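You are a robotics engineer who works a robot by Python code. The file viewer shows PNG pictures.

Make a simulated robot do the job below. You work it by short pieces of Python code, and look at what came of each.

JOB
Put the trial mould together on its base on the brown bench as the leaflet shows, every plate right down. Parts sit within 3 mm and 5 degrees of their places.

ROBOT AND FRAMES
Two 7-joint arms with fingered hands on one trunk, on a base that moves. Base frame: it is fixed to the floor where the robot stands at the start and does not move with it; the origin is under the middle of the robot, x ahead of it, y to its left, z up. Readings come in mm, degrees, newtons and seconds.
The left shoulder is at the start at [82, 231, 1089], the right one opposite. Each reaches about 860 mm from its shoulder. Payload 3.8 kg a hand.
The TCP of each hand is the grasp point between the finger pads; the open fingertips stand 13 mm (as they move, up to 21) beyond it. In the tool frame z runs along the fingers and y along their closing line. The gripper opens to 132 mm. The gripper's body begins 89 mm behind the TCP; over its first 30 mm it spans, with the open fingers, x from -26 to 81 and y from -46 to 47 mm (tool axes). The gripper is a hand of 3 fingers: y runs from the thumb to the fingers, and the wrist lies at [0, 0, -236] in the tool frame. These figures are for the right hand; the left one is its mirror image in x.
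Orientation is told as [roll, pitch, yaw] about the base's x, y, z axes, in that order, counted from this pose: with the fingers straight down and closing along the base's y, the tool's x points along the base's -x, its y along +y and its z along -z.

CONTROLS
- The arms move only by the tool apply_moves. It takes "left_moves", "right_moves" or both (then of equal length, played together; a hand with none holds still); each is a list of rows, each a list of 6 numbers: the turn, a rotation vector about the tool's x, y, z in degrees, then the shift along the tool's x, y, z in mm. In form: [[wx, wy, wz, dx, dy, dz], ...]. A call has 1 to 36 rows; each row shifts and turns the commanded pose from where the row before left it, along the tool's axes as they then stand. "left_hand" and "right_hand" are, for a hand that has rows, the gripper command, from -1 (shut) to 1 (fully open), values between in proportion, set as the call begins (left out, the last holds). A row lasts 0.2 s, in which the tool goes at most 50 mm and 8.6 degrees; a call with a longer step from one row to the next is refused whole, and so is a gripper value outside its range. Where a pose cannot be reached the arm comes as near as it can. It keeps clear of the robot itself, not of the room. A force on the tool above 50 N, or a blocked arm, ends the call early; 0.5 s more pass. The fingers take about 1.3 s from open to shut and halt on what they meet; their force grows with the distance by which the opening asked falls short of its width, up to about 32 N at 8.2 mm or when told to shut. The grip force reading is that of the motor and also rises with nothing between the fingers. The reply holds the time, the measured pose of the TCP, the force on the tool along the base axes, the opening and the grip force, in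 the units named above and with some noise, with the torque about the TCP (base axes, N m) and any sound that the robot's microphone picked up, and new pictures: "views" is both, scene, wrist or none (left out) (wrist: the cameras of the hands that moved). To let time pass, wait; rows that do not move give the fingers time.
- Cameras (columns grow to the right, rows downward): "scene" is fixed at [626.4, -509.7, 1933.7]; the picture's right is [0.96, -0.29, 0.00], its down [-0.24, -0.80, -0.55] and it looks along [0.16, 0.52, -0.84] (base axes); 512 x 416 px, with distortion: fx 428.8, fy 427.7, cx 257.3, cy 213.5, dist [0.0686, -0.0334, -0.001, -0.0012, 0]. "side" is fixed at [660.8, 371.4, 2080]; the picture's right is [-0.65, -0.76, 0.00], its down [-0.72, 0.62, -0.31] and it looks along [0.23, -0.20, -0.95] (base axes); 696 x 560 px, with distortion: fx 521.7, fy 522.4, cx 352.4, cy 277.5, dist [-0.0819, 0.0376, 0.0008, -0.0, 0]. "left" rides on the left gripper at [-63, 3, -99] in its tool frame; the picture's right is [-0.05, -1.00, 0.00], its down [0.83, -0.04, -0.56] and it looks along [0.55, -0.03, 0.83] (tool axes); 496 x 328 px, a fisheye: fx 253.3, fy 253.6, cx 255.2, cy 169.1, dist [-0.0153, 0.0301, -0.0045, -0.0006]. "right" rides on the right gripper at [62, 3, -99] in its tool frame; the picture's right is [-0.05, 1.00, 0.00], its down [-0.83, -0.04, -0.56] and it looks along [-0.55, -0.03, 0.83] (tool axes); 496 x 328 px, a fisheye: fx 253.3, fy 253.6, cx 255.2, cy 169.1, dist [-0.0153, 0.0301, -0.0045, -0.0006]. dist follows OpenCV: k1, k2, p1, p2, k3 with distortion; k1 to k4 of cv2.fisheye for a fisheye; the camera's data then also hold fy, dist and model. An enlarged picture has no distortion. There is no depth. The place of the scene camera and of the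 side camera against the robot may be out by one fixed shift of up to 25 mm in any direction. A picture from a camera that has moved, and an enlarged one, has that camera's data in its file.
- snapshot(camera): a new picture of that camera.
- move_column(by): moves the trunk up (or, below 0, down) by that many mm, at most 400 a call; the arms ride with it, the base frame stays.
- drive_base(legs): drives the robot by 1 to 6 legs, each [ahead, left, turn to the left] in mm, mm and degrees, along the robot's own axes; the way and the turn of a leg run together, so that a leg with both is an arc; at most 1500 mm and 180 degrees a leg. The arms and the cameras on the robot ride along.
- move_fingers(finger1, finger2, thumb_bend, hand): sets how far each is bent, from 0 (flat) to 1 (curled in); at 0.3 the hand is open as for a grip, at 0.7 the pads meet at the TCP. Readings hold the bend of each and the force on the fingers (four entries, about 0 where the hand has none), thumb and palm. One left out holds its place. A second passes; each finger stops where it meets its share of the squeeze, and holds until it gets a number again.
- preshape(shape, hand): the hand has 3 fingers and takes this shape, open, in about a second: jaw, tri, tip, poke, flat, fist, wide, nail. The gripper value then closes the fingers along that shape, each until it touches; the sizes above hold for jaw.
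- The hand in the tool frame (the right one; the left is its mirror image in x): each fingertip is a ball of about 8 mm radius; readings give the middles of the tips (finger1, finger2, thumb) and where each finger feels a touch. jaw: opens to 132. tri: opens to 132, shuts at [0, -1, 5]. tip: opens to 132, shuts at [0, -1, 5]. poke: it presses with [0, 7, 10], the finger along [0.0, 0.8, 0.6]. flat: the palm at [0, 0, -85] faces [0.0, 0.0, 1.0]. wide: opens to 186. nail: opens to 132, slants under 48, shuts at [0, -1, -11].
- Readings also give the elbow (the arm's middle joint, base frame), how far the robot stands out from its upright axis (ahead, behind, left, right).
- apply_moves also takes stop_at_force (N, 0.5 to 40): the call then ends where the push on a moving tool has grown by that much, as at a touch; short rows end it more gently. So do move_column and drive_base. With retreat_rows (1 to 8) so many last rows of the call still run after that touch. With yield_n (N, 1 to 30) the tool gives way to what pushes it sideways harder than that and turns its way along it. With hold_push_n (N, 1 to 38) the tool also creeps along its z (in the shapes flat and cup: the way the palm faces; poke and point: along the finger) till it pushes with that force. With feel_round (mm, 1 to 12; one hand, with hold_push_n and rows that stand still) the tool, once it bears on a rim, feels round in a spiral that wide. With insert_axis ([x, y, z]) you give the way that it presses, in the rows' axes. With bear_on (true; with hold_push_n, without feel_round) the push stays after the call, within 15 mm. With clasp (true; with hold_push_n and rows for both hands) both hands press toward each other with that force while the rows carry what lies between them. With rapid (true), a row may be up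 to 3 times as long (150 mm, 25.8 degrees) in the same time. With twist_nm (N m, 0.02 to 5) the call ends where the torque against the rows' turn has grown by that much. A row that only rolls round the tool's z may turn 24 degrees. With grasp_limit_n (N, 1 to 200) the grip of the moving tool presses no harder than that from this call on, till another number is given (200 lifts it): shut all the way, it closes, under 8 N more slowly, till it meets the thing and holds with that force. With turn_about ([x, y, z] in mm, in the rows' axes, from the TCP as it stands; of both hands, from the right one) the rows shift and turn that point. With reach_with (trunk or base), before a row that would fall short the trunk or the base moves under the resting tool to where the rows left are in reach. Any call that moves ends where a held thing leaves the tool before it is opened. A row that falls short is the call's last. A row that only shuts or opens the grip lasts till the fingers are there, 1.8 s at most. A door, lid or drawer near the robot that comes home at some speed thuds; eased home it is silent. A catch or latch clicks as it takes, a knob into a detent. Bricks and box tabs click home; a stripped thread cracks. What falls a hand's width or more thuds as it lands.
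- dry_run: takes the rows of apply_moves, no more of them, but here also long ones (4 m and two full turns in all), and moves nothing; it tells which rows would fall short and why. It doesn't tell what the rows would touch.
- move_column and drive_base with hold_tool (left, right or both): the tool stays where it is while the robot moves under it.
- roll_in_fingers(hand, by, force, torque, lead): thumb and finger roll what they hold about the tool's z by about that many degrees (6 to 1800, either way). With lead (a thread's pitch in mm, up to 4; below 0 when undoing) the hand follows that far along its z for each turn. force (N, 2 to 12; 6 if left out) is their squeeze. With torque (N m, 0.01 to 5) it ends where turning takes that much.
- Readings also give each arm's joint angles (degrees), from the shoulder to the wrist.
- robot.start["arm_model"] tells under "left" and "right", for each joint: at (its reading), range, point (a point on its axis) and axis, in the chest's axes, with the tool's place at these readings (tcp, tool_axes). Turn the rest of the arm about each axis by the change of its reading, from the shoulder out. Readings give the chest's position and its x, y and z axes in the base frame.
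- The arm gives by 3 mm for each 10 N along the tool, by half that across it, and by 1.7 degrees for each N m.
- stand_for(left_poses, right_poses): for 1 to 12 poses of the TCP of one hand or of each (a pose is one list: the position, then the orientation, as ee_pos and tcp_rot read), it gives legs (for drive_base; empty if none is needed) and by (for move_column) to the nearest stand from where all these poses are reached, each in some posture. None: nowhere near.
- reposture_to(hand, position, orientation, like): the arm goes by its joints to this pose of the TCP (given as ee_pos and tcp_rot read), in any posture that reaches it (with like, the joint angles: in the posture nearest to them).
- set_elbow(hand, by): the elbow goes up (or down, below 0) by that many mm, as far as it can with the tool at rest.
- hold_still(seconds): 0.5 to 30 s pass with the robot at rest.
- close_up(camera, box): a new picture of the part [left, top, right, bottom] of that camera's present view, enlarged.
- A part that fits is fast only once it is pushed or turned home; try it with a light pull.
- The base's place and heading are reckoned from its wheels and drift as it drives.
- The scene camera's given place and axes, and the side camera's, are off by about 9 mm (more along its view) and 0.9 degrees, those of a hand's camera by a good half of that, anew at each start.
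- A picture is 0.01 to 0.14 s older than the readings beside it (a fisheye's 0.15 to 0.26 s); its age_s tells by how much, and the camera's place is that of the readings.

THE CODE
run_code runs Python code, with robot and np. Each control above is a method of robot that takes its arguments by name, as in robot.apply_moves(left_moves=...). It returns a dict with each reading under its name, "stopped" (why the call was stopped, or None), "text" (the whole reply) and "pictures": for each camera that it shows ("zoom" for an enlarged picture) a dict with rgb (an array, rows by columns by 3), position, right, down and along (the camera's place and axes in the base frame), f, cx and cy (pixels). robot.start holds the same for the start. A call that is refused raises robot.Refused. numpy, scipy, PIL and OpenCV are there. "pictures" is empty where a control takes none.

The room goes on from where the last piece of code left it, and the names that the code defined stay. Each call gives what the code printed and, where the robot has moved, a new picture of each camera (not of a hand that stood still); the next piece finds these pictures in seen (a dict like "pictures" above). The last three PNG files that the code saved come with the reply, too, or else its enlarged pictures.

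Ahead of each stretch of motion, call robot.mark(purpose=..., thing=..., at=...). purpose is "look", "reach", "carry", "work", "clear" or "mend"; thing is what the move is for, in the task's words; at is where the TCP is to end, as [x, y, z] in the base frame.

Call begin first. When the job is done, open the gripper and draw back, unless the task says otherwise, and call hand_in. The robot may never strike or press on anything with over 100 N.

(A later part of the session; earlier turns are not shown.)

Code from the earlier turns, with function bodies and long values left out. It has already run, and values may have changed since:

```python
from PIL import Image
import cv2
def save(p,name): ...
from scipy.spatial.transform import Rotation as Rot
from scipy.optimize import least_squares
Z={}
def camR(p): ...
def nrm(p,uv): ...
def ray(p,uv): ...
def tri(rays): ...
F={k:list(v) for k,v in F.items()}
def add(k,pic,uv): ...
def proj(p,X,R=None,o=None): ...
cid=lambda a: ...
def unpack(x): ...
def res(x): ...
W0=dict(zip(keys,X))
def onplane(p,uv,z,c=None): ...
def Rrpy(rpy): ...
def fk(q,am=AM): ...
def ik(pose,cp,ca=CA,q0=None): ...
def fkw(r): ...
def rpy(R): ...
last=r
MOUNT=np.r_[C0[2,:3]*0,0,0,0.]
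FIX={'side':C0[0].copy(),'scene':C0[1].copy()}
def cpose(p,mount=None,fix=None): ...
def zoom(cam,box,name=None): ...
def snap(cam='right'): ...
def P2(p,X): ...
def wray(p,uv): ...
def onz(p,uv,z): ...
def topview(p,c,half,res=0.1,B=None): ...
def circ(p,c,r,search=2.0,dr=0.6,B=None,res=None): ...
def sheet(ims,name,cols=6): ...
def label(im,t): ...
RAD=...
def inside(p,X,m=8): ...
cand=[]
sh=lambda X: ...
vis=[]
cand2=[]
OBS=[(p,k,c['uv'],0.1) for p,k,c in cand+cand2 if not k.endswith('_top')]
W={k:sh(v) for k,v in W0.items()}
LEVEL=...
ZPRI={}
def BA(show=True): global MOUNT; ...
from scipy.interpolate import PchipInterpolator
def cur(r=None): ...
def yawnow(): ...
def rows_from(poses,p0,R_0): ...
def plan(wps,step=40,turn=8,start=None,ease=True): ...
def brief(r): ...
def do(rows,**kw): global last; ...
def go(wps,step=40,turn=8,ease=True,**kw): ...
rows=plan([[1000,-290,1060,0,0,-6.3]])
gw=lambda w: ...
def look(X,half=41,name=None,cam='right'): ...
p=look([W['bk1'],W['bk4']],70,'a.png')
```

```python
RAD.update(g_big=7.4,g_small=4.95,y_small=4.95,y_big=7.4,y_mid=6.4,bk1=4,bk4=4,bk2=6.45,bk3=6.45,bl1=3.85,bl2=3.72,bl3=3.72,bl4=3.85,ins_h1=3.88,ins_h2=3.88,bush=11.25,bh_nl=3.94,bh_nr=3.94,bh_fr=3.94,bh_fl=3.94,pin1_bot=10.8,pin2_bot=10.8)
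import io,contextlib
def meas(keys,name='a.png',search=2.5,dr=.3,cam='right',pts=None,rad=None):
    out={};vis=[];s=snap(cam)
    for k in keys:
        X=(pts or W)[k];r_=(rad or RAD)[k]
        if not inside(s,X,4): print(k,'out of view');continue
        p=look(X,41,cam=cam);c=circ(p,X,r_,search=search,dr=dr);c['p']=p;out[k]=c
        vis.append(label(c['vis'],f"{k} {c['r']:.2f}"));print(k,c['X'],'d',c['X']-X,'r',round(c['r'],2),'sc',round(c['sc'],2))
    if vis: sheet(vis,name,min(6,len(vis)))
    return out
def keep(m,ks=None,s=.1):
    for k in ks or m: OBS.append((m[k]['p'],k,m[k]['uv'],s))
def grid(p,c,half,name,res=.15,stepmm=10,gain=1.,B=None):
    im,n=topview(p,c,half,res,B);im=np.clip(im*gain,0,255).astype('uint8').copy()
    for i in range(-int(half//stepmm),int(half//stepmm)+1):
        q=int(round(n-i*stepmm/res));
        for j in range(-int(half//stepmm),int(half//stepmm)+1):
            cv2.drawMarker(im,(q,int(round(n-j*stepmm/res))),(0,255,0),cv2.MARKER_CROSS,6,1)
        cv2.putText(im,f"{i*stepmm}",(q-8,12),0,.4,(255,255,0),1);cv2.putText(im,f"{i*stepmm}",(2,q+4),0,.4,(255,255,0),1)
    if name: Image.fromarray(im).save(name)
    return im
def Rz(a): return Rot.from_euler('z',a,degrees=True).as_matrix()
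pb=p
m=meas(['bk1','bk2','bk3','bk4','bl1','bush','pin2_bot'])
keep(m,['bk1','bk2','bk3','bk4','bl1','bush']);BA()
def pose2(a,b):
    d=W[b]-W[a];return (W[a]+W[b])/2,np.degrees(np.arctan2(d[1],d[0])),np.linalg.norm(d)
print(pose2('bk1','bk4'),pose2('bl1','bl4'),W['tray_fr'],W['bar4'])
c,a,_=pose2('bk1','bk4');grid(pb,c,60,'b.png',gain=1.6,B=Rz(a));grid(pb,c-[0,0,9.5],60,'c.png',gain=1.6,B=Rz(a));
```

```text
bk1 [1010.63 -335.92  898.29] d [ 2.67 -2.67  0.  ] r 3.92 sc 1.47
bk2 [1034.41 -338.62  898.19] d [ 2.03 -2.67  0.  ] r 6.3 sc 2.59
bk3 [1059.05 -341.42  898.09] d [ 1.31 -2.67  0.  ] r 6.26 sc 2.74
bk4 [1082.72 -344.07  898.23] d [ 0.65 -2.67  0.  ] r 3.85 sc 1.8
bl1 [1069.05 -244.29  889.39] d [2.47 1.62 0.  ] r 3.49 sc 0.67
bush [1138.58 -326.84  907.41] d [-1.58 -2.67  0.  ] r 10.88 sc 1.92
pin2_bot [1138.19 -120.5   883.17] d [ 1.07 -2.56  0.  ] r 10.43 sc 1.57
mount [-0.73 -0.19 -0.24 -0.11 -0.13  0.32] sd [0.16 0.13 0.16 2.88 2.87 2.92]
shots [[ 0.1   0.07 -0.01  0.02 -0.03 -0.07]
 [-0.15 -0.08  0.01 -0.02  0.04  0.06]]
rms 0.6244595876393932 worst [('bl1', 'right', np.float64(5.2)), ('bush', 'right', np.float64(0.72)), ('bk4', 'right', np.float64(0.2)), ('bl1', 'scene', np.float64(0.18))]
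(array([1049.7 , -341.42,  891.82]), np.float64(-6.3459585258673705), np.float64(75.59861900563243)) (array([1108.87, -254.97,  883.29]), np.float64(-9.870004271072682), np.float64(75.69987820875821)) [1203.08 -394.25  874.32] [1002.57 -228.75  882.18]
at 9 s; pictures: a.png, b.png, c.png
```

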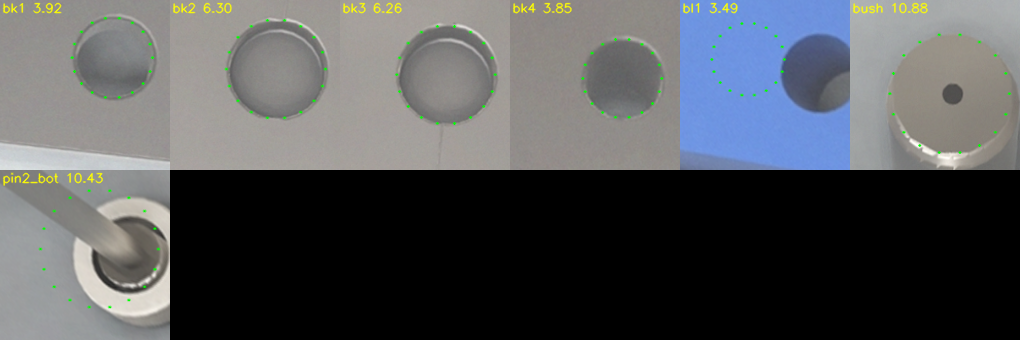

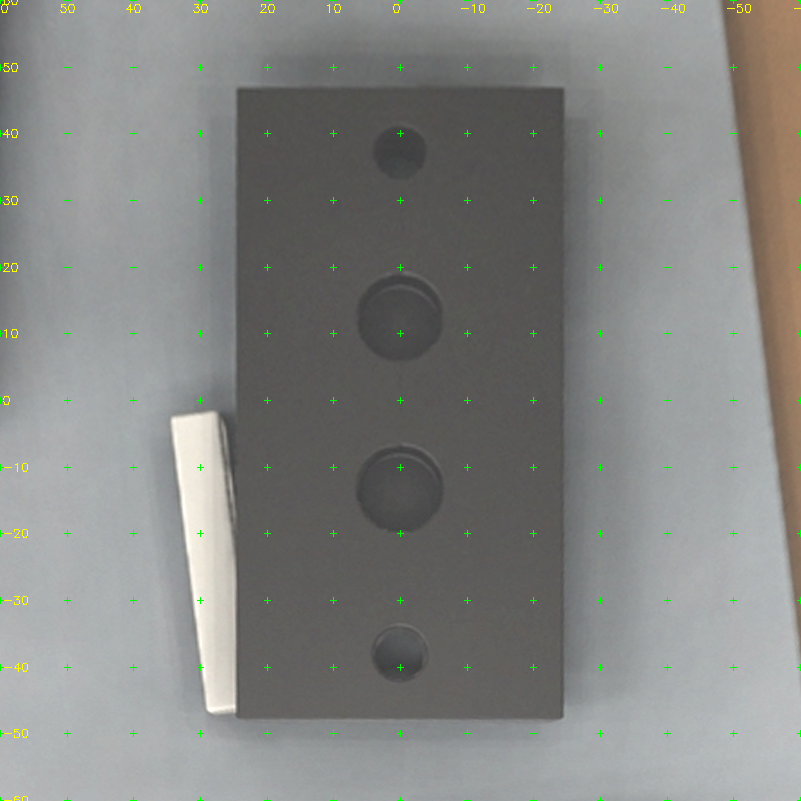

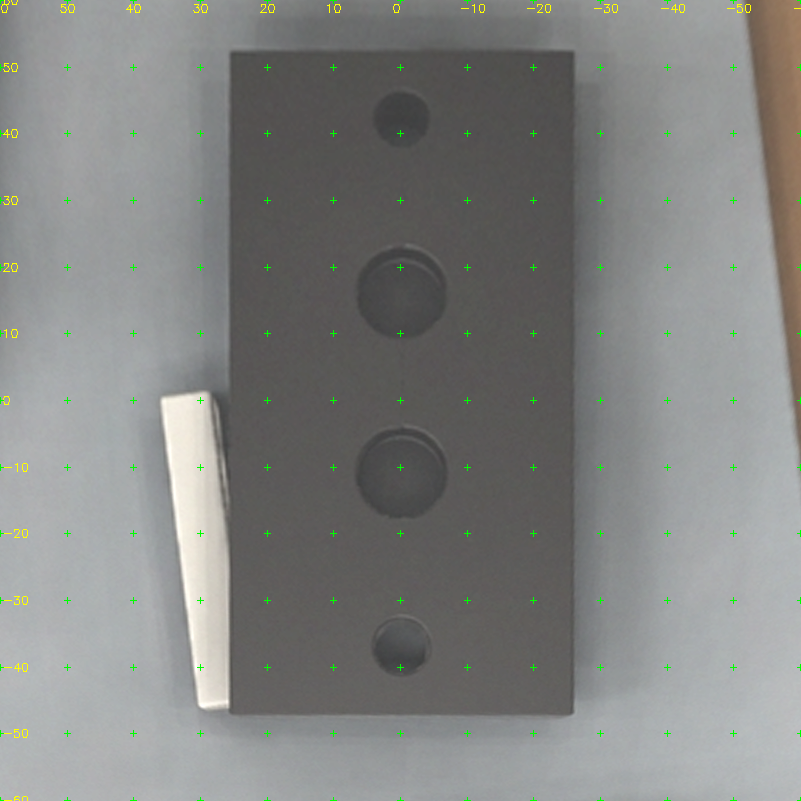

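```python
del OBS[-6:]
m=meas(['bk1','bk2','bk3','bk4','bl1','bush','pin2_bot'],search=2.5)
keep(m);BA()
print(pose2('bk1','bk4'),pose2('bl1','bl4'),W['tray_fr'],W['bar4'])
for k in W: print(k,W[k])
```

```text
bk1 [1011.95 -337.06  891.73] d [-0.18  0.18  0.  ] r 4.24 sc 2.0
bk2 [1036.71 -339.81  891.75] d [-0.17  0.19  0.  ] r 6.49 sc 2.67
bk3 [1062.3  -342.65  891.73] d [-0.28  0.22  0.  ] r 6.47 sc 2.91
bk4 [1086.79 -345.38  891.91] d [-0.47  0.22  0.  ] r 3.98 sc 1.85
bl1 [1070.86 -249.48  883.3 ] d [-0.72 -1.    0.  ] r 3.89 sc 2.78
bush [1144.73 -328.09  901.51] d [-1.4  -0.07  0.  ] r 11.32 sc 2.64
pin2_bot [1142.12 -120.88  877.06] d [-1.15 -2.1   0.  ] r 10.86 sc 4.25
mount [-0.44  0.   -0.36  0.2   0.64  1.  ] sd [0.13 0.09 0.15 2.87 2.87 2.97]
shots [[ 0.02  0.02 -0.01  0.01  0.06 -0.12]
 [-0.03 -0.03  0.02 -0.01 -0.06  0.12]]
rms 0.06856567308035581 worst [('thick_top', 'scene', np.float64(0.34)), ('thin_top', 'scene', np.float64(0.79)), ('pin1_top', 'scene', np.float64(0.77)), ('bush', 'right', np.float64(0.13))]
(array([1050.29, -340.68,  889.56]), np.float64(-6.1156863061711375), np.float64(75.9398944403211)) (array([1109.34, -253.92,  880.49]), np.float64(-9.564380476660428), np.float64(75.86572637344463)) [1203.93 -393.03  871.83] [1002.64 -227.94  879.96]
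thick_top [1018.81  206.76  970.9 ]
thin_top [1020.68   73.75  970.75]
sp1_top [1018.98  178.45  914.5 ]
sp2_top [1020.2   102.56  914.5 ]
bh_nl [983.05 230.28 877.84]
bh_nr [985.96  50.26 877.84]
ris1_a [989.53 219.75 920.27]
ris2_a [992.15  87.69 920.55]
ris2_b [992.63  61.1  920.28]
pin1_top [1142.69  -47.41  939.07]
pin2_top [1143.81 -117.37  939.07]
pin1_bot [1142.27  -47.23  874.22]
pin2_bot [1143.35 -117.17  874.24]
ins_h1 [1077.8   -30.62  891.03]
ins_h2 [1075.53  -56.5   891.07]
ring [1036.78 -156.65  890.1 ]
y_mid [ 925.44 -100.78  903.69]
y_small [ 926.49 -166.69  903.68]
y_big [924.29 -34.64 903.71]
g_small [ 927.35 -234.44  899.91]
g_big [ 929.51 -366.29  899.93]
bl1 [1071.93 -247.61  880.5 ]
bl2 [1096.56 -251.76  880.52]
bl3 [1122.16 -256.09  880.49]
bl4 [1146.74 -260.22  880.49]
bk1 [1012.53 -336.64  889.65]
bk2 [1037.45 -339.33  889.46]
bk3 [1063.29 -342.1   889.36]
bk4 [1088.04 -344.73  889.48]
bush [1147.11 -327.05  898.67]
tray_c [884.71  -4.85 871.88]
bar1 [999.94 -39.97 880.95]
bar4 [1002.64 -227.94  879.96]
tray_nr [ 883.43 -394.61  875.34]
tray_fr [1203.93 -393.03  871.83]
tray_fl [1197.49    0.38  871.88]
bh_fr [1055.85   51.3   877.84]
at 9 s; pictures: a.png
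```

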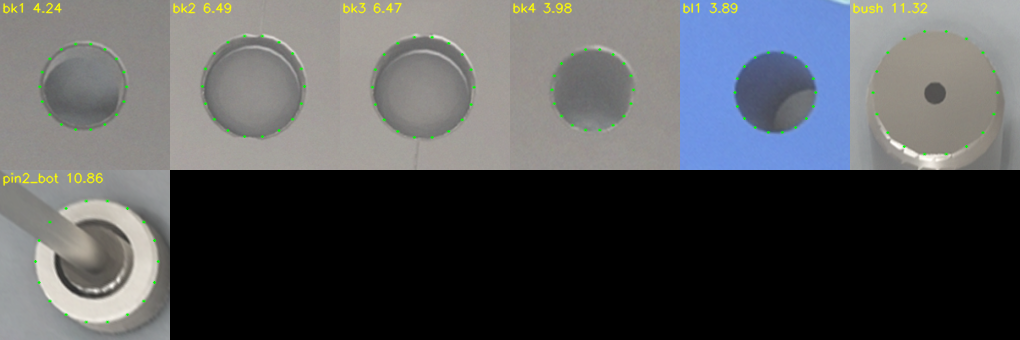

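```python
def tips_overlay(name='a.png',rr=8):
    P,R=cur();ims=[]
    for t in last['right_fingertips']:
        X=P+R@np.array(t);p=look(X,41);Rc,o=cpose(p);d=X-o;L=np.linalg.norm(d);d/=L
        e1=np.cross(d,[0,1,0]);e1/=np.linalg.norm(e1);e2=np.cross(d,e1);th=np.linspace(0,2*np.pi,40)
        U=P2(p,X+rr*L/np.sqrt(L*L-rr*rr)*(np.cos(th)[:,None]*e1+np.sin(th)[:,None]*e2))
        im=np.asarray(p['rgb']).astype('uint8').copy()
        for u in np.vstack([U,P2(p,X)]): cv2.circle(im,(int(u[0]),int(u[1])),1,(255,0,0),-1)
        ims.append(im);TIP.append((p,X))
    sheet(ims,name,3)
TIP=[];tips_overlay()
P,R=cur();print(R.T@(TIP[0][0]['position']-P))
```

```text
[ 61.28   2.96 -98.39]
at 9 s; pictures: a.png
```

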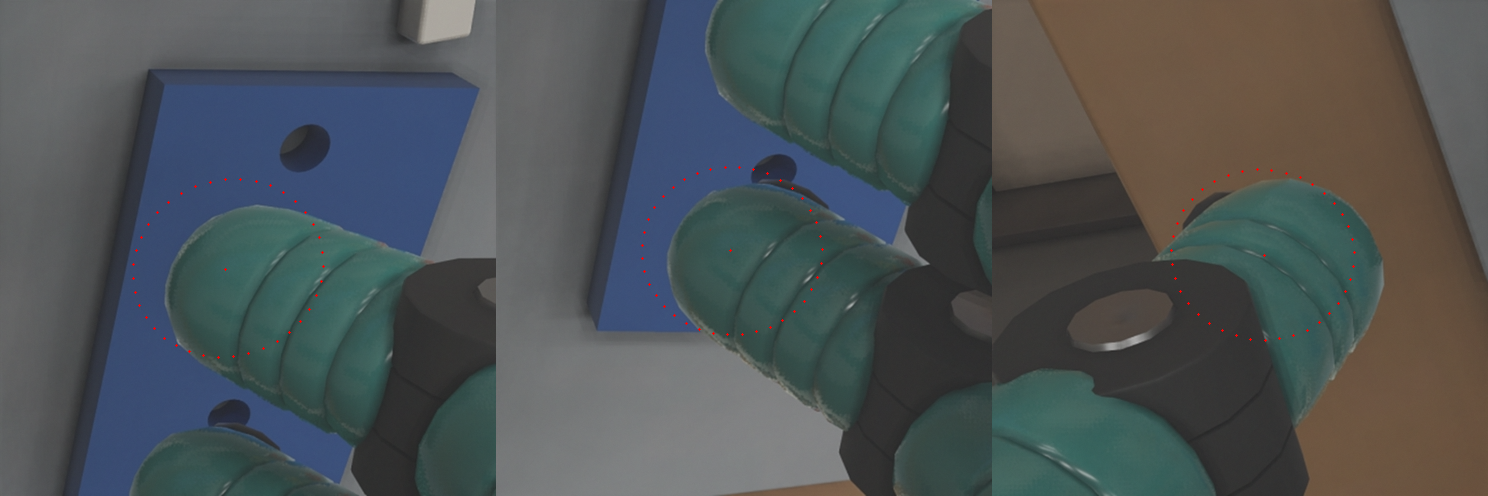

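```python
SIL=[[(166,295),(175,262),(200,228),(230,208),(260,205),(178,340),(170,320)],[(172,260),(184,222),(214,192),(249,182),(182,300),(204,325)],[(298,180),(338,188),(368,212),(388,245),(391,280),(258,185)]]
def f(x):
    out=[]
    for (p,X),S in zip(TIP,SIL):
        Rc,o=cpose(p,mount=np.r_[MOUNT[:3],x[:3]])
        for uv in S:
            d=Rc@nrm(p,uv);d/=np.linalg.norm(d);out.append(np.linalg.norm(np.cross(X-o,d))-x[3])
    return np.r_[out,(x[3]-8)*.5]
s=least_squares(f,[0,0,0,8.]);print(s.x,s.fun,np.sqrt(np.diag(np.linalg.inv(s.jac.T@s.jac)))*.3)
Rc=camR(TIP[0][0]);print('in tool axes',R.T@Rc@s.x[:3])
```

```text
[-2.72 -0.78  0.98  8.04] [-0.16 -0.53 -0.68 -0.57 -0.88  0.23 -0.02  0.35  0.37  0.39  0.1   0.12 -0.14  0.45  0.37  0.02 -0.04 -0.13  0.79  0.02] [0.12 0.18 0.55 0.16]
in tool axes [ 0.25 -2.71  1.25]
at 9 s; pictures: none, as the robot has not moved
```

```python
MP=np.array([-2.72,-0.78,0.98]);MS=np.array([.5,.7,1.2])
def BA(show=True):
    global MOUNT
    from collections import Counter
    cnt=Counter(k for _,k,_,_ in OBS);ks=[k for k in cnt if cnt[k]>=2];ob=[o for o in OBS if o[1] in ks]
    ki={k:i for i,k in enumerate(ks)}
    sid=lambda p:tuple(np.round(np.r_[p['position'],p['along']*100],2))
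    sids=list(dict.fromkeys(sid(p) for p,*_ in ob if p['cam']=='right'));si={s:i for i,s in enumerate(sids)};ns=len(sids)
    Rn=np.array([camR(p) for p,*_ in ob]);on=np.array([p['position'] for p,*_ in ob],float)
    d=np.array([nrm(p,uv) for p,k,uv,s in ob]);d/=np.linalg.norm(d,axis=1)[:,None]
    e1=np.cross(d,[0,1,0]);e1/=np.linalg.norm(e1,axis=1)[:,None];e2=np.cross(d,e1)
    sg=np.array([o[3] for o in ob]);pi=np.array([ki[o[1]] for o in ob])
    hand=np.array([p['cam']=='right' for p,*_ in ob]);ci=np.array([2+si[sid(p)] if p['cam']=='right' else ('side','scene').index(p['cam']) for p,*_ in ob])
    def un(x): return x[:6],x[6:6+6*(2+ns)].reshape(-1,6),x[6+6*(2+ns):].reshape(-1,3)
    def f(x,raw=False):
        m,Cc,X=un(x);Rc=Rot.from_rotvec(np.radians(Cc[:,:3])).as_matrix()[ci]
        R=Rc@Rn;o=on+Cc[ci,3:]
        o[hand]+=R[hand]@m[3:];R[hand]=R[hand]@Rot.from_rotvec(np.radians(m[:3])).as_matrix()
        q=np.einsum('nij,ni->nj',R,X[pi]-o);e=np.c_[(q*e1).sum(1),(q*e2).sum(1)]
        if raw: return e
        out=[(e/sg[:,None]).ravel(),m[:3]/.35,(m[3:]-MP)/MS,(Cc[:2,:3]/1).ravel(),(Cc[:2,3:]/20).ravel(),(Cc[0,3:]-Cc[1,3:])/9,(Cc[2:,:3]/.1).ravel(),(Cc[2:,3:]/.5).ravel()]
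        for g in LEVEL:
            g=[k for k in g if k in ki]; out.append([(X[ki[k],2]-X[ki[g[0]],2])/(.3 if 'tray' in k or 'top' in k else .1) for k in g[1:]])
        out.append([(X[ki[k],2]-z)/s for k,(z,s) in ZPRI.items() if k in ki])
        out.append([(np.linalg.norm(X[ki[a]]-X[ki[b]])-L)/s for a,b,L,s in DIST if a in ki and b in ki])
        return np.concatenate(out)
    x0=np.r_[MOUNT,FIX['side'],FIX['scene'],np.zeros(6*ns),np.ravel([W[k] for k in ks])]
    s=least_squares(f,x0,x_scale='jac',max_nfev=20);s=least_squares(f,s.x,loss='soft_l1',f_scale=2,x_scale='jac',max_nfev=20);m,Cc,X=un(s.x)
    MOUNT=m.copy();FIX['side']=Cc[0].copy();FIX['scene']=Cc[1].copy()
    for k in ks: W[k]=X[ki[k]].copy()
    cov=np.linalg.pinv(s.jac.T@s.jac);e=np.linalg.norm(f(s.x,True),axis=1)
    if show:
        print('mount',m,'sd',np.sqrt(np.diag(cov)[:6]));print('shots',Cc[2:][-5:]);print('rms',round(np.sqrt(np.mean(e[sg<.25]**2)),3),'worst',[(ob[i][1],ob[i][0]['cam'],float(round(e[i],2))) for i in np.argsort(-e/sg)[:4]])
DIST=[]
BA()
print(pose2('bk1','bk4'),pose2('bl1','bl4'),W['tray_fr'],W['bar4'],pose2('sp2_top','sp1_top'))
c,a,_=pose2('bk1','bk4');grid(pb,c,60,'b.png',gain=1.6,B=Rz(a));
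```

```text
mount [-0.45 -0.03 -0.32 -2.71 -0.75  1.11] sd [0.15 0.12 0.16 0.5  0.7  1.2 ]
shots [[ 0.02  0.02 -0.    0.04  0.11 -0.27]
 [-0.04 -0.05  0.02 -0.03 -0.1   0.26]]
rms 0.068 worst [('thick_top', 'scene', 0.34), ('thin_top', 'scene', 0.78), ('pin1_top', 'scene', 0.77), ('thick_top', 'scene', 0.65)]
(array([1048.74, -343.52,  889.04]), np.float64(-6.164605775806034), np.float64(75.8724876388049)) (array([1107.82, -256.88,  879.97]), np.float64(-9.613370790557802), np.float64(75.80084107160718)) [1202.23 -395.96  871.3 ] [1001.24 -230.84  879.42] (array([1018.48,  137.25,  913.89]), np.float64(90.8680357822507), np.float64(75.82492436320432))
at 9 s; pictures: b.png
```

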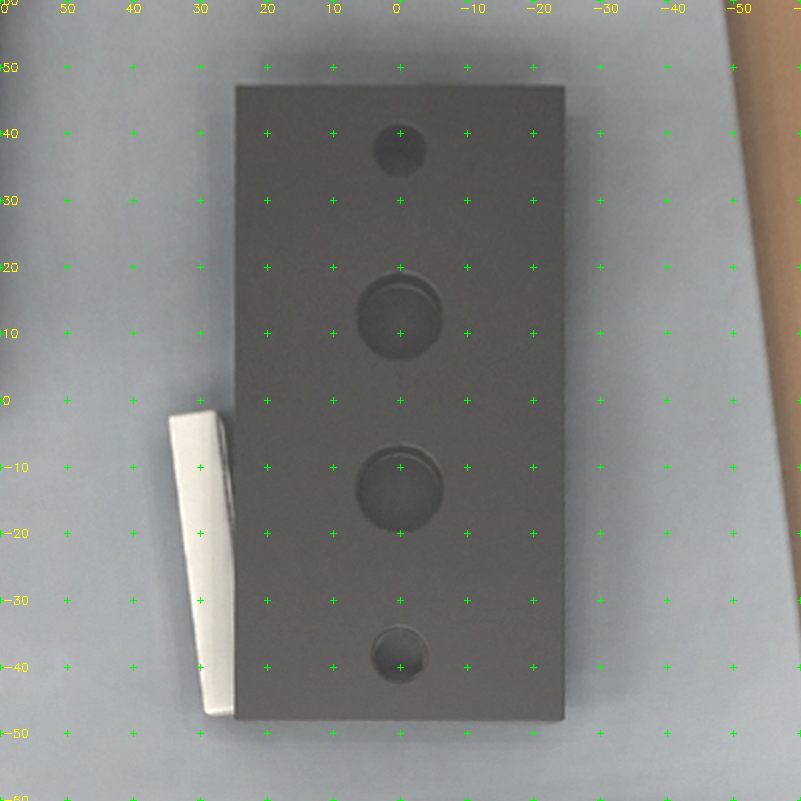

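```python
PAIRS=[]
def addpair(r,p):
    R=Rrpy(r['right_tcp_rot']);PAIRS.append(np.r_[R.T@(p['position']-np.array(r['right_ee_pos'])),Rot.from_matrix(R.T@camR(p)).as_rotvec()])
addpair(robot.start,robot.start['pictures']['right']);addpair(last,snap())
PAIRS.append(np.r_[61.6,2.2,-99.2,Rot.from_matrix(np.array([[-0.0498,0.9988,0.0029],[-0.8304,-0.0398,-0.5557],[-0.5549,-0.0301,0.8314]]).T).as_rotvec()])
mm=np.mean(PAIRS,0);OFF=mm[:3].copy();RCT=Rot.from_rotvec(mm[3:]).as_matrix();print(OFF)
def toolof(p):
    R=camR(p)@RCT.T;return p['position']-R@OFF,R
def cur(r=None): return toolof(snap())
def do(rows,**kw):
    global last
    last=robot.apply_moves(right_moves=rows,**kw);brief(last);s=snap();addpair(last,s);P,R=toolof(s);print('   by camera',P,rpy(R),'tips',last['right_fingertips']);return last
c,a,_=pose2('bk1','bk4');G=c+Rz(a)@[19,0,0];print(G,a)
robot.mark(purpose='reach',thing='black plate',at=[G[0],G[1],891])
go([[G[0],G[1],925,0,0,a],[G[0],G[1],903,0,0,a]],right_hand=gw(66))
go([[G[0],G[1],891,0,0,a]],step=6,stop_at_force=4)
p=look([W['bk1'],W['bk4']],90,'a.png')
```

```text
[ 61.86   3.08 -98.56]
[1067.64 -345.56  889.04] -6.164605775806034
t 9.5 pos [1069.2, -346.9, 905.0] rot [-0.5, -0.4, -6.3] F [-1.0, 0.0, 0.6] T [-0.03, 0.0, 0.02] w 65.1 g 0.0 ff [0.0, 0.0, 0.0, 0.0, 0.1, 0.0] stopped None
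   > right joints allow a turn about the tool's z of: [250.0, -90.0]
   by camera [1069.23 -346.23  905.24] [-0.37 -0.44 -6.36] tips [[11.9, 39.7, 4.5], [-11.6, 39.2, 5.4], [0.1, -41.6, 4.6]]
t 10.7 pos [1066.0, -344.9, 888.1] rot [0.1, 0.2, -5.8] F [-0.3, -0.3, 0.5] T [0.01, 0.0, 0.02] w 65.6 g 0.1 ff [0.1, 0.0, 0.0, 0.0, 0.0, 0.1] stopped None
   > right joints allow a turn about the tool's z of: [250.0, -90.0]
   by camera [1067.38 -344.83  889.87] [ 0.07 -0.03 -5.92] tips [[11.7, 40.8, 4.9], [-11.7, 41.8, 6.0], [0.1, -41.6, 4.6]]
at 11 s; pictures: scene, right, side, a.png
```

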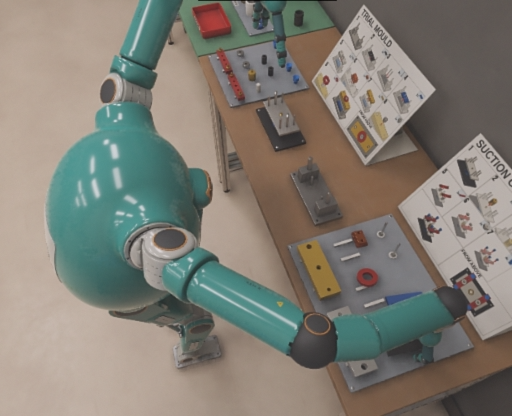

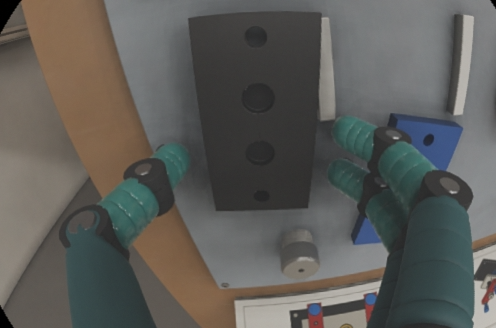

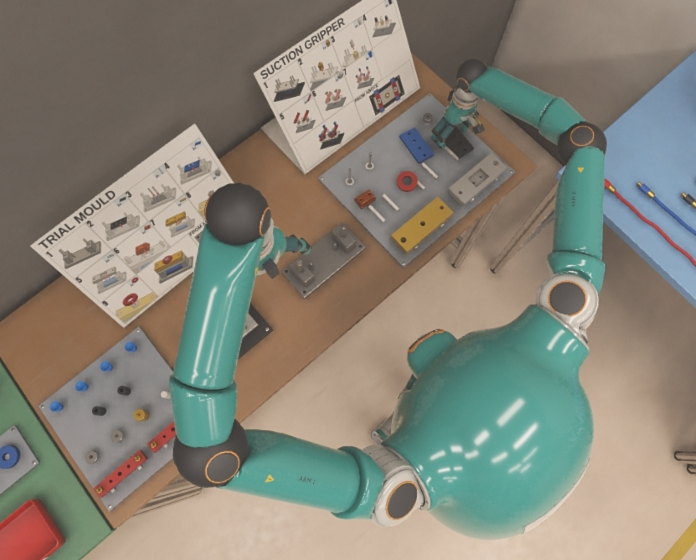

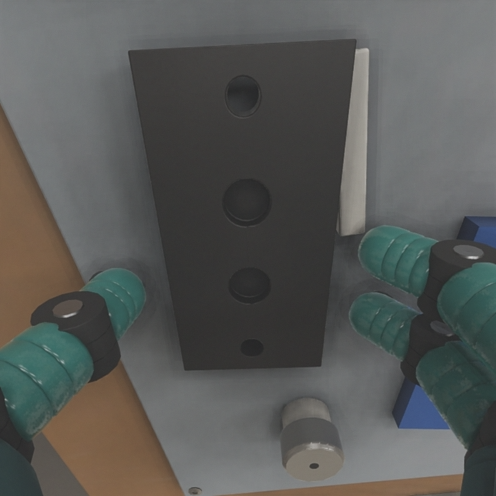

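```python
P,R=cur();print(P,rpy(R))
import time
time.sleep(1.0)
P,R=cur();print(P,rpy(R))
m=meas(['bk1','bk2','bk3','bk4','bush'],search=2.5)
keep(m);BA();print(pose2('bk1','bk4'))
for k in ('bk1','bk4'): print(R.T@(W[k]-P))
```

```text
[1067.38 -344.83  889.87] [ 0.07 -0.03 -5.92]
[1067.38 -344.83  889.87] [ 0.07 -0.03 -5.92]
bk1 [1012.93 -339.47  889.11] d [ 1.9  -0.03  0.  ] r 4.28 sc 3.04
bk2 [1037.93 -342.21  888.93] d [ 2.   -0.06  0.  ] r 6.56 sc 3.07
bk3 [1063.7  -345.04  888.83] d [ 1.97 -0.1   0.  ] r 6.51 sc 3.32
bk4 [1088.36 -347.77  888.96] d [ 1.9  -0.18  0.  ] r 4.0 sc 2.71
bush [1146.79 -330.    898.15] d [ 1.31 -0.03  0.  ] r 11.44 sc 2.45
mount [-0.62  0.02 -0.35 -2.71 -0.76  1.1 ] sd [0.15 0.11 0.16 0.5  0.7  1.2 ]
shots [[ 0.    0.07  0.01  0.08  0.09 -0.2 ]
 [-0.06 -0.07  0.03  0.74 -0.09  0.17]
 [ 0.03 -0.03 -0.01 -0.89  0.01  0.01]]
rms 0.07 worst [('thick_top', 'scene', 0.34), ('pin1_top', 'scene', 0.77), ('thin_top', 'scene', 0.77), ('bush', 'scene', 0.13)]
(array([1050.22, -343.51,  889.01]), np.float64(-6.144271920975957), np.float64(76.02307722532079))
[55.21 -0.31  0.79]
[-20.81  -0.61   0.91]
at 11 s; pictures: a.png
```

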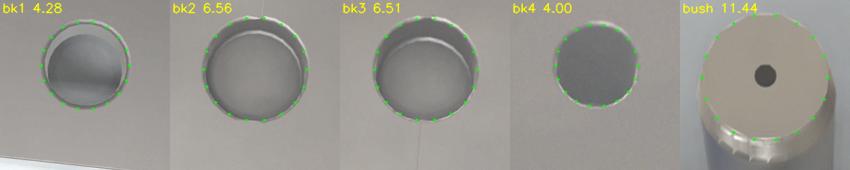

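```python
del OBS[-5:]
def still(t=0.5):
    global last
    last=robot.hold_still(seconds=t);brief(last);s=snap();addpair(last,s);P,R=toolof(s);print('   by camera',P,rpy(R),'tips',last['right_fingertips']);return last
still()
m=meas(['bk1','bk2','bk3','bk4','bush'],search=2.5)
keep(m);BA();print(pose2('bk1','bk4'));print(np.array(PAIRS)[:,:3])
```

```text
t 11.2 pos [1066.1, -344.9, 887.8] rot [0.1, 0.2, -5.8] F [0.6, 0.0, -0.2] T [0.01, -0.05, -0.01] w 65.6 g 0.0 ff [0.0, 0.1, 0.1, 0.0, 0.1, 0.1] stopped None
   by camera [1067.34 -344.82  889.65] [ 0.06 -0.01 -5.91] tips [[11.7, 40.8, 4.9], [-11.7, 41.8, 6.0], [0.1, -41.6, 4.6]]
bk1 [1013.08 -339.29  889.05] d [0.65 0.15 0.  ] r 4.3 sc 2.98
bk2 [1038.21 -342.02  888.88] d [0.82 0.12 0.  ] r 6.6 sc 3.06
bk3 [1064.21 -344.83  888.82] d [0.97 0.1  0.  ] r 6.56 sc 3.35
bk4 [1088.99 -347.55  888.96] d [0.97 0.03 0.  ] r 4.02 sc 2.75
bush [1147.88 -329.49  898.22] d [0.79 0.36 0.  ] r 11.62 sc 2.41
mount [-0.62  0.02 -0.33 -2.72 -0.76  1.09] sd [0.15 0.11 0.16 0.5  0.7  1.2 ]
shots [[-0.01  0.08  0.02  0.1   0.05 -0.19]
 [-0.06 -0.07  0.05  0.66 -0.    0.3 ]
 [ 0.03 -0.04 -0.05 -0.83 -0.04 -0.11]]
rms 0.073 worst [('thick_top', 'scene', 0.34), ('pin1_top', 'scene', 0.77), ('thin_top', 'scene', 0.77), ('bush', 'right', 0.14)]
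(array([1050.11, -343.39,  889.31]), np.float64(-6.147027942446503), np.float64(75.98271251861637))
[[  62.71    4.06  -98.09]
 [  61.28    2.96  -98.39]
 [  61.6     2.2   -99.2 ]
 [  61.98    3.59  -98.77]
 [  60.89    3.47 -100.08]
 [  60.99    3.46 -100.18]]
at 11 s; pictures: scene, side, a.png
```

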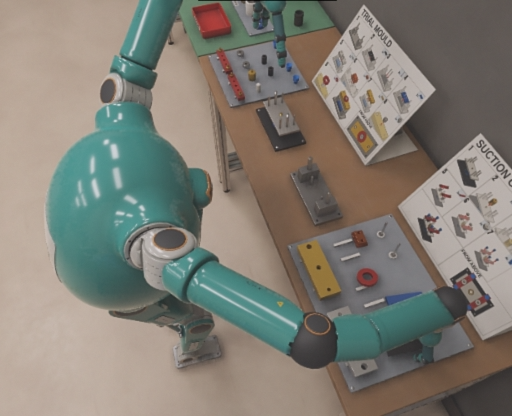

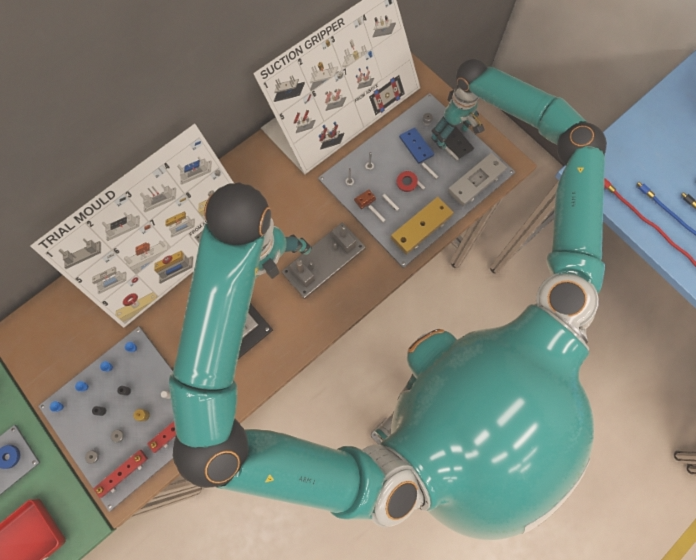

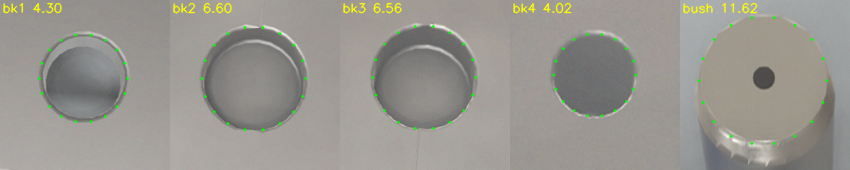

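```python
do([[0,0,0,-3,-0.4,-1.5]])
do([[0]*6]*3,right_hand=gw(40))
p=look([W['bk1'],W['bk4']],90,'a.png')
```

```text
t 11.7 pos [1069.1, -344.5, 890.9] rot [0.1, 0.2, -5.8] F [0.5, -0.3, 0.7] T [-0.01, 0.02, 0.0] w 65.6 g 0.0 ff [0.0, 0.0, 0.0, 0.1, 0.1, 0.1] stopped None
   > right joints allow a turn about the tool's z of: [250.0, -90.0]
   by camera [1068.62 -344.45  891.88] [ 0.15  0.14 -5.82] tips [[11.7, 40.8, 4.9], [-11.7, 41.8, 6.0], [0.1, -41.6, 4.6]]
t 13.2 pos [1070.1, -344.8, 894.0] rot [0.2, 0.1, -5.8] F [1.3, 1.5, 6.1] T [0.01, -0.01, 0.03] w 18.6 g 0.0 ff [0.1, 0.0, 0.0, 0.0, 6.1, 0.0] stopped None
   > right joints allow a turn about the tool's z of: [250.0, -90.0]
   by camera [1068.38 -344.23  893.41] [ 0.16 -0.07 -5.87] tips [[12.2, 10.8, 2.6], [-11.7, 11.4, 2.6], [-0.5, -5.0, -3.3]]
at 13 s; pictures: scene, right, side, a.png
```

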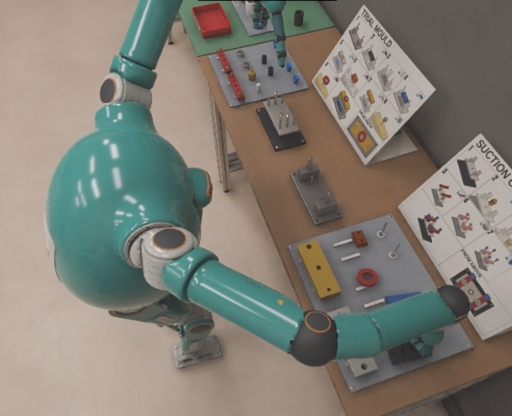

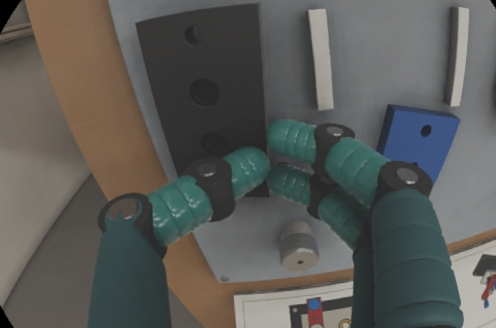

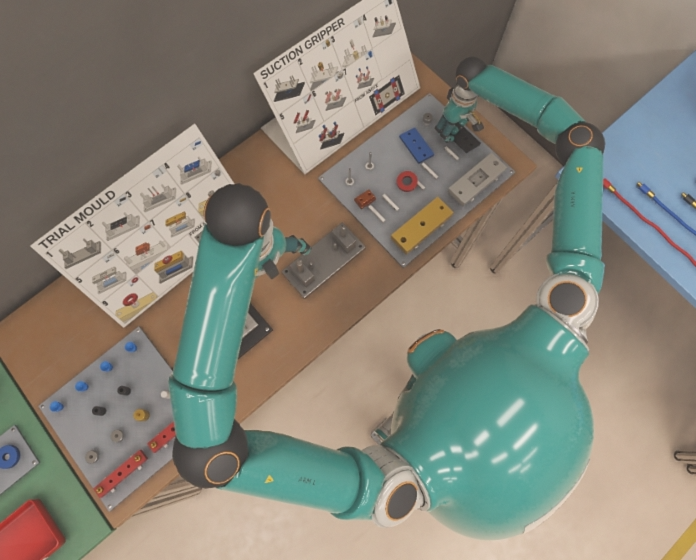

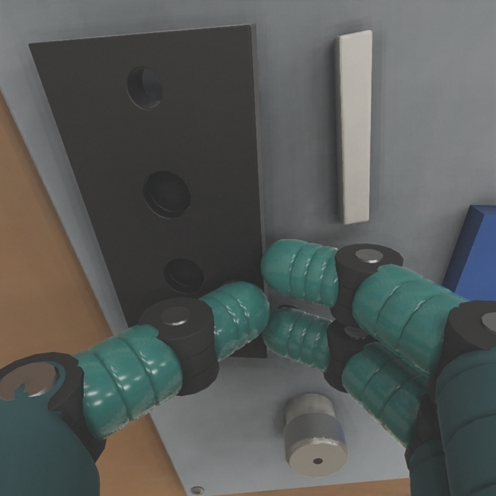

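```python
print(last['text'])
P,R=cur()
ph=look(np.array([[1000,-400,885],[1100,-330,885]]),40,'a.png')
zoom('side',[420,110,500,175],'b.png');zoom('scene',[370,310,450,375],'c.png')
```

```text
time: 13.2
left_ee_pos: [918.1, 307.9, 1305.7]
left_tcp_rot: [-0.1, 0.0, 0.9]
left_contact_force: [-1.2, 0.1, 0.3]
left_mean force: [-0.07, -0.12, 0.14]
left_wrist_torque: [-0.01, 0.0, 0.02]
left_gripper_width: 131.9
left_grip_force: 0.1
left_shape: jaw
left_bend: [0.3, 0.3, 0.3]
left_finger forces: [0.0, 0.1, 0.1, 0.0, 0.1, 0.0]
left_fingertips: [[-11.7, 73.8, 6.1], [12.4, 74.3, 5.0], [-1.0, -75.4, 3.6]]
left_joint angles: [148.7, 62.3, -85.4, 79.1, -49.7, 115.4, -33.5]
left_elbow: [751.2, 508.7, 1397.7]
right_ee_pos: [1070.1, -344.8, 894.0]
right_tcp_rot: [0.2, 0.1, -5.8]
right_contact_force: [1.3, 1.5, 6.1]
right_mean force: [0.01, 0.18, 1.55]
right_wrist_torque: [0.01, -0.01, 0.03]
right_gripper_width: 18.6
right_grip_force: 0.0
right_shape: jaw
right_bend: [0.7, 0.7, 0.67]
right_finger forces: [0.1, 0.0, 0.0, 0.0, 6.1, 0.0]
right_fingertips: [[12.2, 10.8, 2.6], [-11.7, 11.4, 2.6], [-0.5, -5.0, -3.3]]
right_touch: [-, -, [4.4, -4.7, 7.8]]
right_joint angles: [93.6, 77.4, -90.7, 63.7, 106.6, -75.8, -79.0]
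right_elbow: [779.4, -344.5, 1194.4]
right joints allow a turn about the tool's z of: [250.0, -90.0]
trunk travel left (down, up): [-448.0, 34.0]
robot x, y, heading: [510.8, 142.2, 0.7]
stands out: [589.0, 280.0, 438.0, 564.0]
chest position: [524.0, 140.1, 1150.2]
chest axes: [[0.9614, 0.0133, -0.275], [-0.014, 0.9999, -0.0005], [0.2749, 0.0044, 0.9615]]
at 14 s; pictures: a.png, b.png, c.png
```

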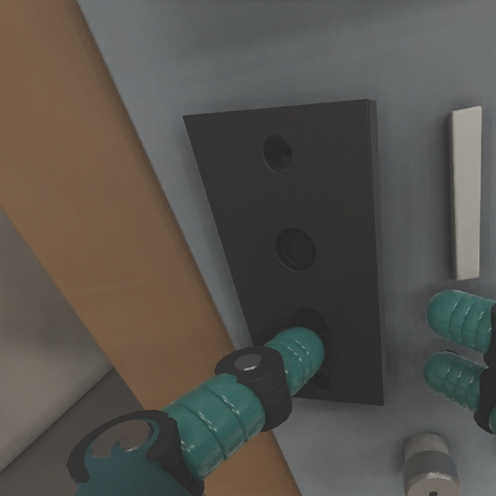

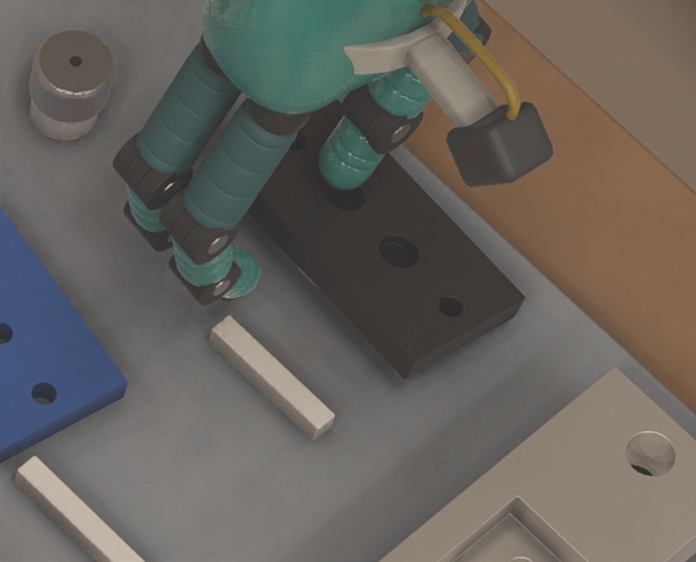

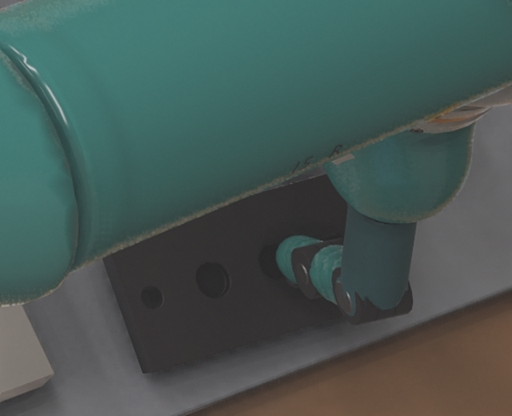

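```python
ps=zoom('side',[420,110,500,175]);pc=zoom('scene',[370,310,450,375])
def fitbody(obs,x0,prior=None):
    def f(x):
        R=Rot.from_euler('xyz',x[3:],degrees=True).as_matrix();out=[]
        for p,loc,uv in obs:
            o,d=wray(p,uv);v=x[:3]+R@np.array(loc,float)-o;out+=list(np.cross(v,d))
        return np.array(out)
    s=least_squares(f,x0);print('pose',s.x,'res',np.linalg.norm(s.fun.reshape(-1,3),axis=1));return s.x
oh=[(ph,(-47.5,-25,0),(184,116)),(ph,(-47.5,25,0),(368,100)),(ph,(47.5,25,0),(383,404)),(ph,(-38,0,0),(277,153)),(ph,(-13,0,0),(295,249)),(ph,(38,0,0),(321,383))]
of=[(ps,(-47.5,-25,0),(524,297)),(ps,(-47.5,25,0),(412,363)),(ps,(-38,0,0),(450,306)),(ps,(-13,0,0),(398,252)),(pc,(-47.5,-25,0),(143,371)),(pc,(-38,0,0),(152,297)),(pc,(-13,0,0),(212,279))]
x1=fitbody(oh,[1050,-365,885,0,0,-6]);x2=fitbody(of,[1050,-365,885,0,0,-6]);x=fitbody(oh+of,[1050,-365,885,0,0,-6])
Rb=Rot.from_euler('xyz',x[3:],degrees=True).as_matrix()
for l in ((-47.5,-25,0),(-47.5,25,0),(47.5,25,0),(47.5,-25,0)): print(l,x[:3]+Rb@l,x[:3]+Rb@(np.array(l)-[0,0,10]))
print(onz(ps,(302,271),879.4),onz(ps,(224,320),879.4),onz(ps,(324,425),879.4))
still();print(last['text'][last['text'].find('right_gripper_width'):last['text'].find('right_joint')])
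```

```text
pose [1047.5  -364.84  885.89   10.27   -0.4    -4.77] res [0.47 0.13 0.51 0.35 0.2  0.77]
pose [1047.79 -369.74  885.05   11.24   -0.48   -4.85] res [0.64 0.53 0.67 0.47 1.71 1.06 0.44]
pose [1047.57 -366.72  885.47   12.55   -0.01   -3.37] res [2.8  3.26 0.63 2.36 1.86 1.55 1.72 0.49 1.94 1.56 2.41 3.   2.48]
(-47.5, -25, 0) [ 998.72 -388.29  880.03] [ 998.85 -386.12  870.27]
(-47.5, 25, 0) [1001.58 -339.57  890.9 ] [1001.71 -337.4   881.14]
(47.5, 25, 0) [1096.42 -345.15  890.91] [1096.55 -342.98  881.15]
(47.5, -25, 0) [1093.55 -393.87  880.04] [1093.68 -391.7   870.28]
[1051.28 -343.31  879.4 ] [1054.33 -312.14  879.4 ] [1006.86 -310.37  879.4 ]
t 14.3 pos [1070.2, -347.1, 893.0] rot [-0.4, 0.0, -5.9] F [0.0, -2.3, 4.2] T [-0.19, 0.01, 0.04] w 50.8 g 0.0 ff [0.0, 0.1, 0.1, 0.0, 4.5, 0.0] stopped None
   by camera [1068.44 -346.67  893.11] [-0.34 -0.05 -5.87] tips [[12.0, 28.1, 5.5], [-12.1, 28.3, 5.6], [0.5, -40.4, 4.6]]
right_gripper_width: 50.8
right_grip_force: 0.0
right_shape: jaw
right_bend: [0.58, 0.58, 0.53]
right_finger forces: [0.0, 0.1, 0.1, 0.0, 4.5, 0.0]
right_fingertips: [[12.0, 28.1, 5.5], [-12.1, 28.3, 5.6], [0.5, -40.4, 4.6]]
right_touch: [-, -, [-1.9, -44.1, 13.3]]
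at 14 s; pictures: scene, right, side, 141_zoom.png, 142_zoom.png
```

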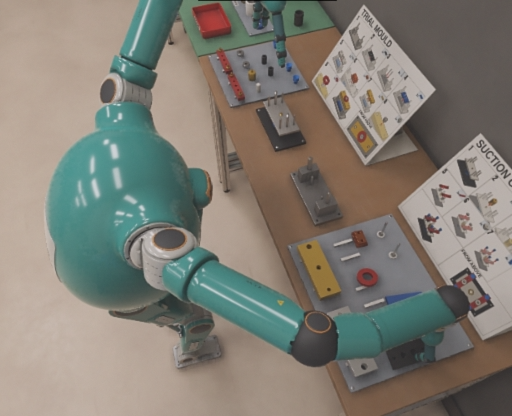

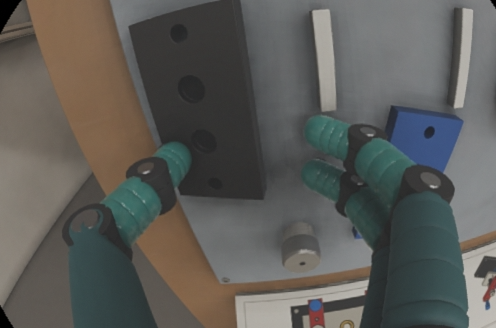

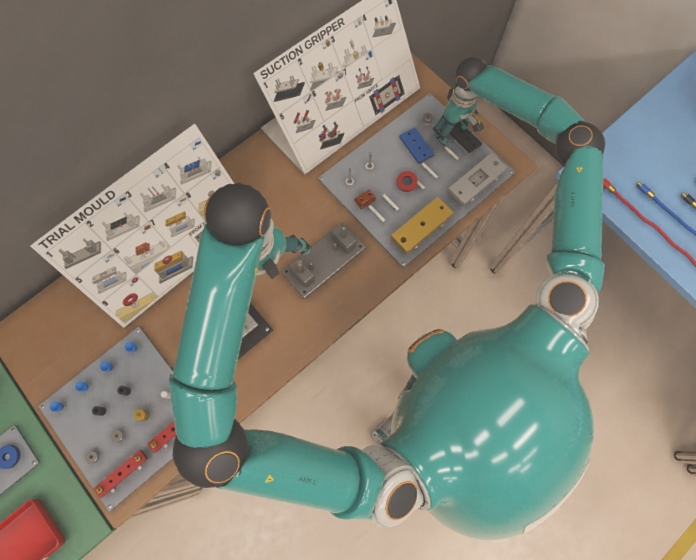

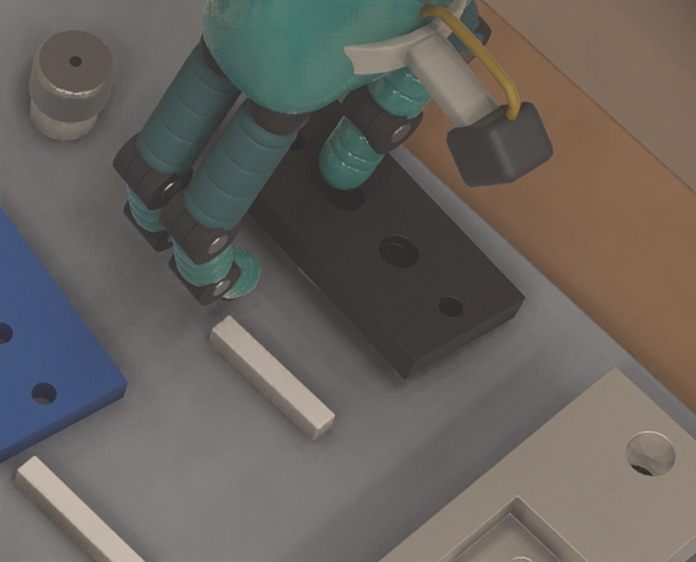

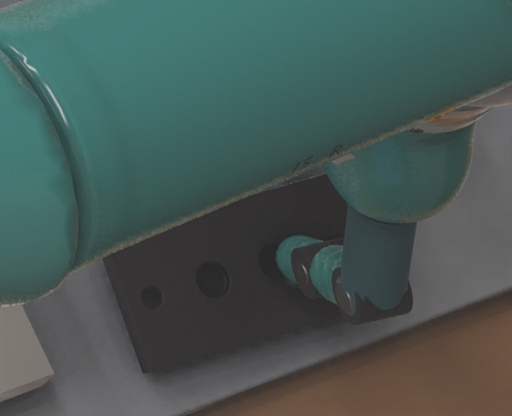

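```python
robot.mark(purpose='mend',thing='black plate',at=[1068,-347,918])
do([[0,0,0,0,0,-10],[0,0,0,0,0,-15]],right_hand=gw(66))
ph=look(np.array([[995,-410,875],[1100,-310,885]]),30,'a.png')
ps=zoom('side',[420,110,500,175],'b.png');pc=zoom('scene',[370,310,450,375],'c.png')
```

```text
t 15.9 pos [1068.3, -346.0, 915.5] rot [-0.1, 0.0, -5.8] F [0.8, 0.3, -0.9] T [0.03, 0.02, 0.01] w 65.2 g 0.1 ff [0.1, 0.0, 0.1, 0.0, 0.1, 0.1] stopped None
   > right joints allow a turn about the tool's z of: [250.0, -90.0]
   by camera [1067.42 -345.57  917.08] [ 0.2   0.13 -5.92] tips [[12.1, 39.7, 4.9], [-11.7, 41.2, 5.5], [-0.1, -42.3, 4.2]]
at 16 s; pictures: scene, right, side, a.png, b.png, c.png
```

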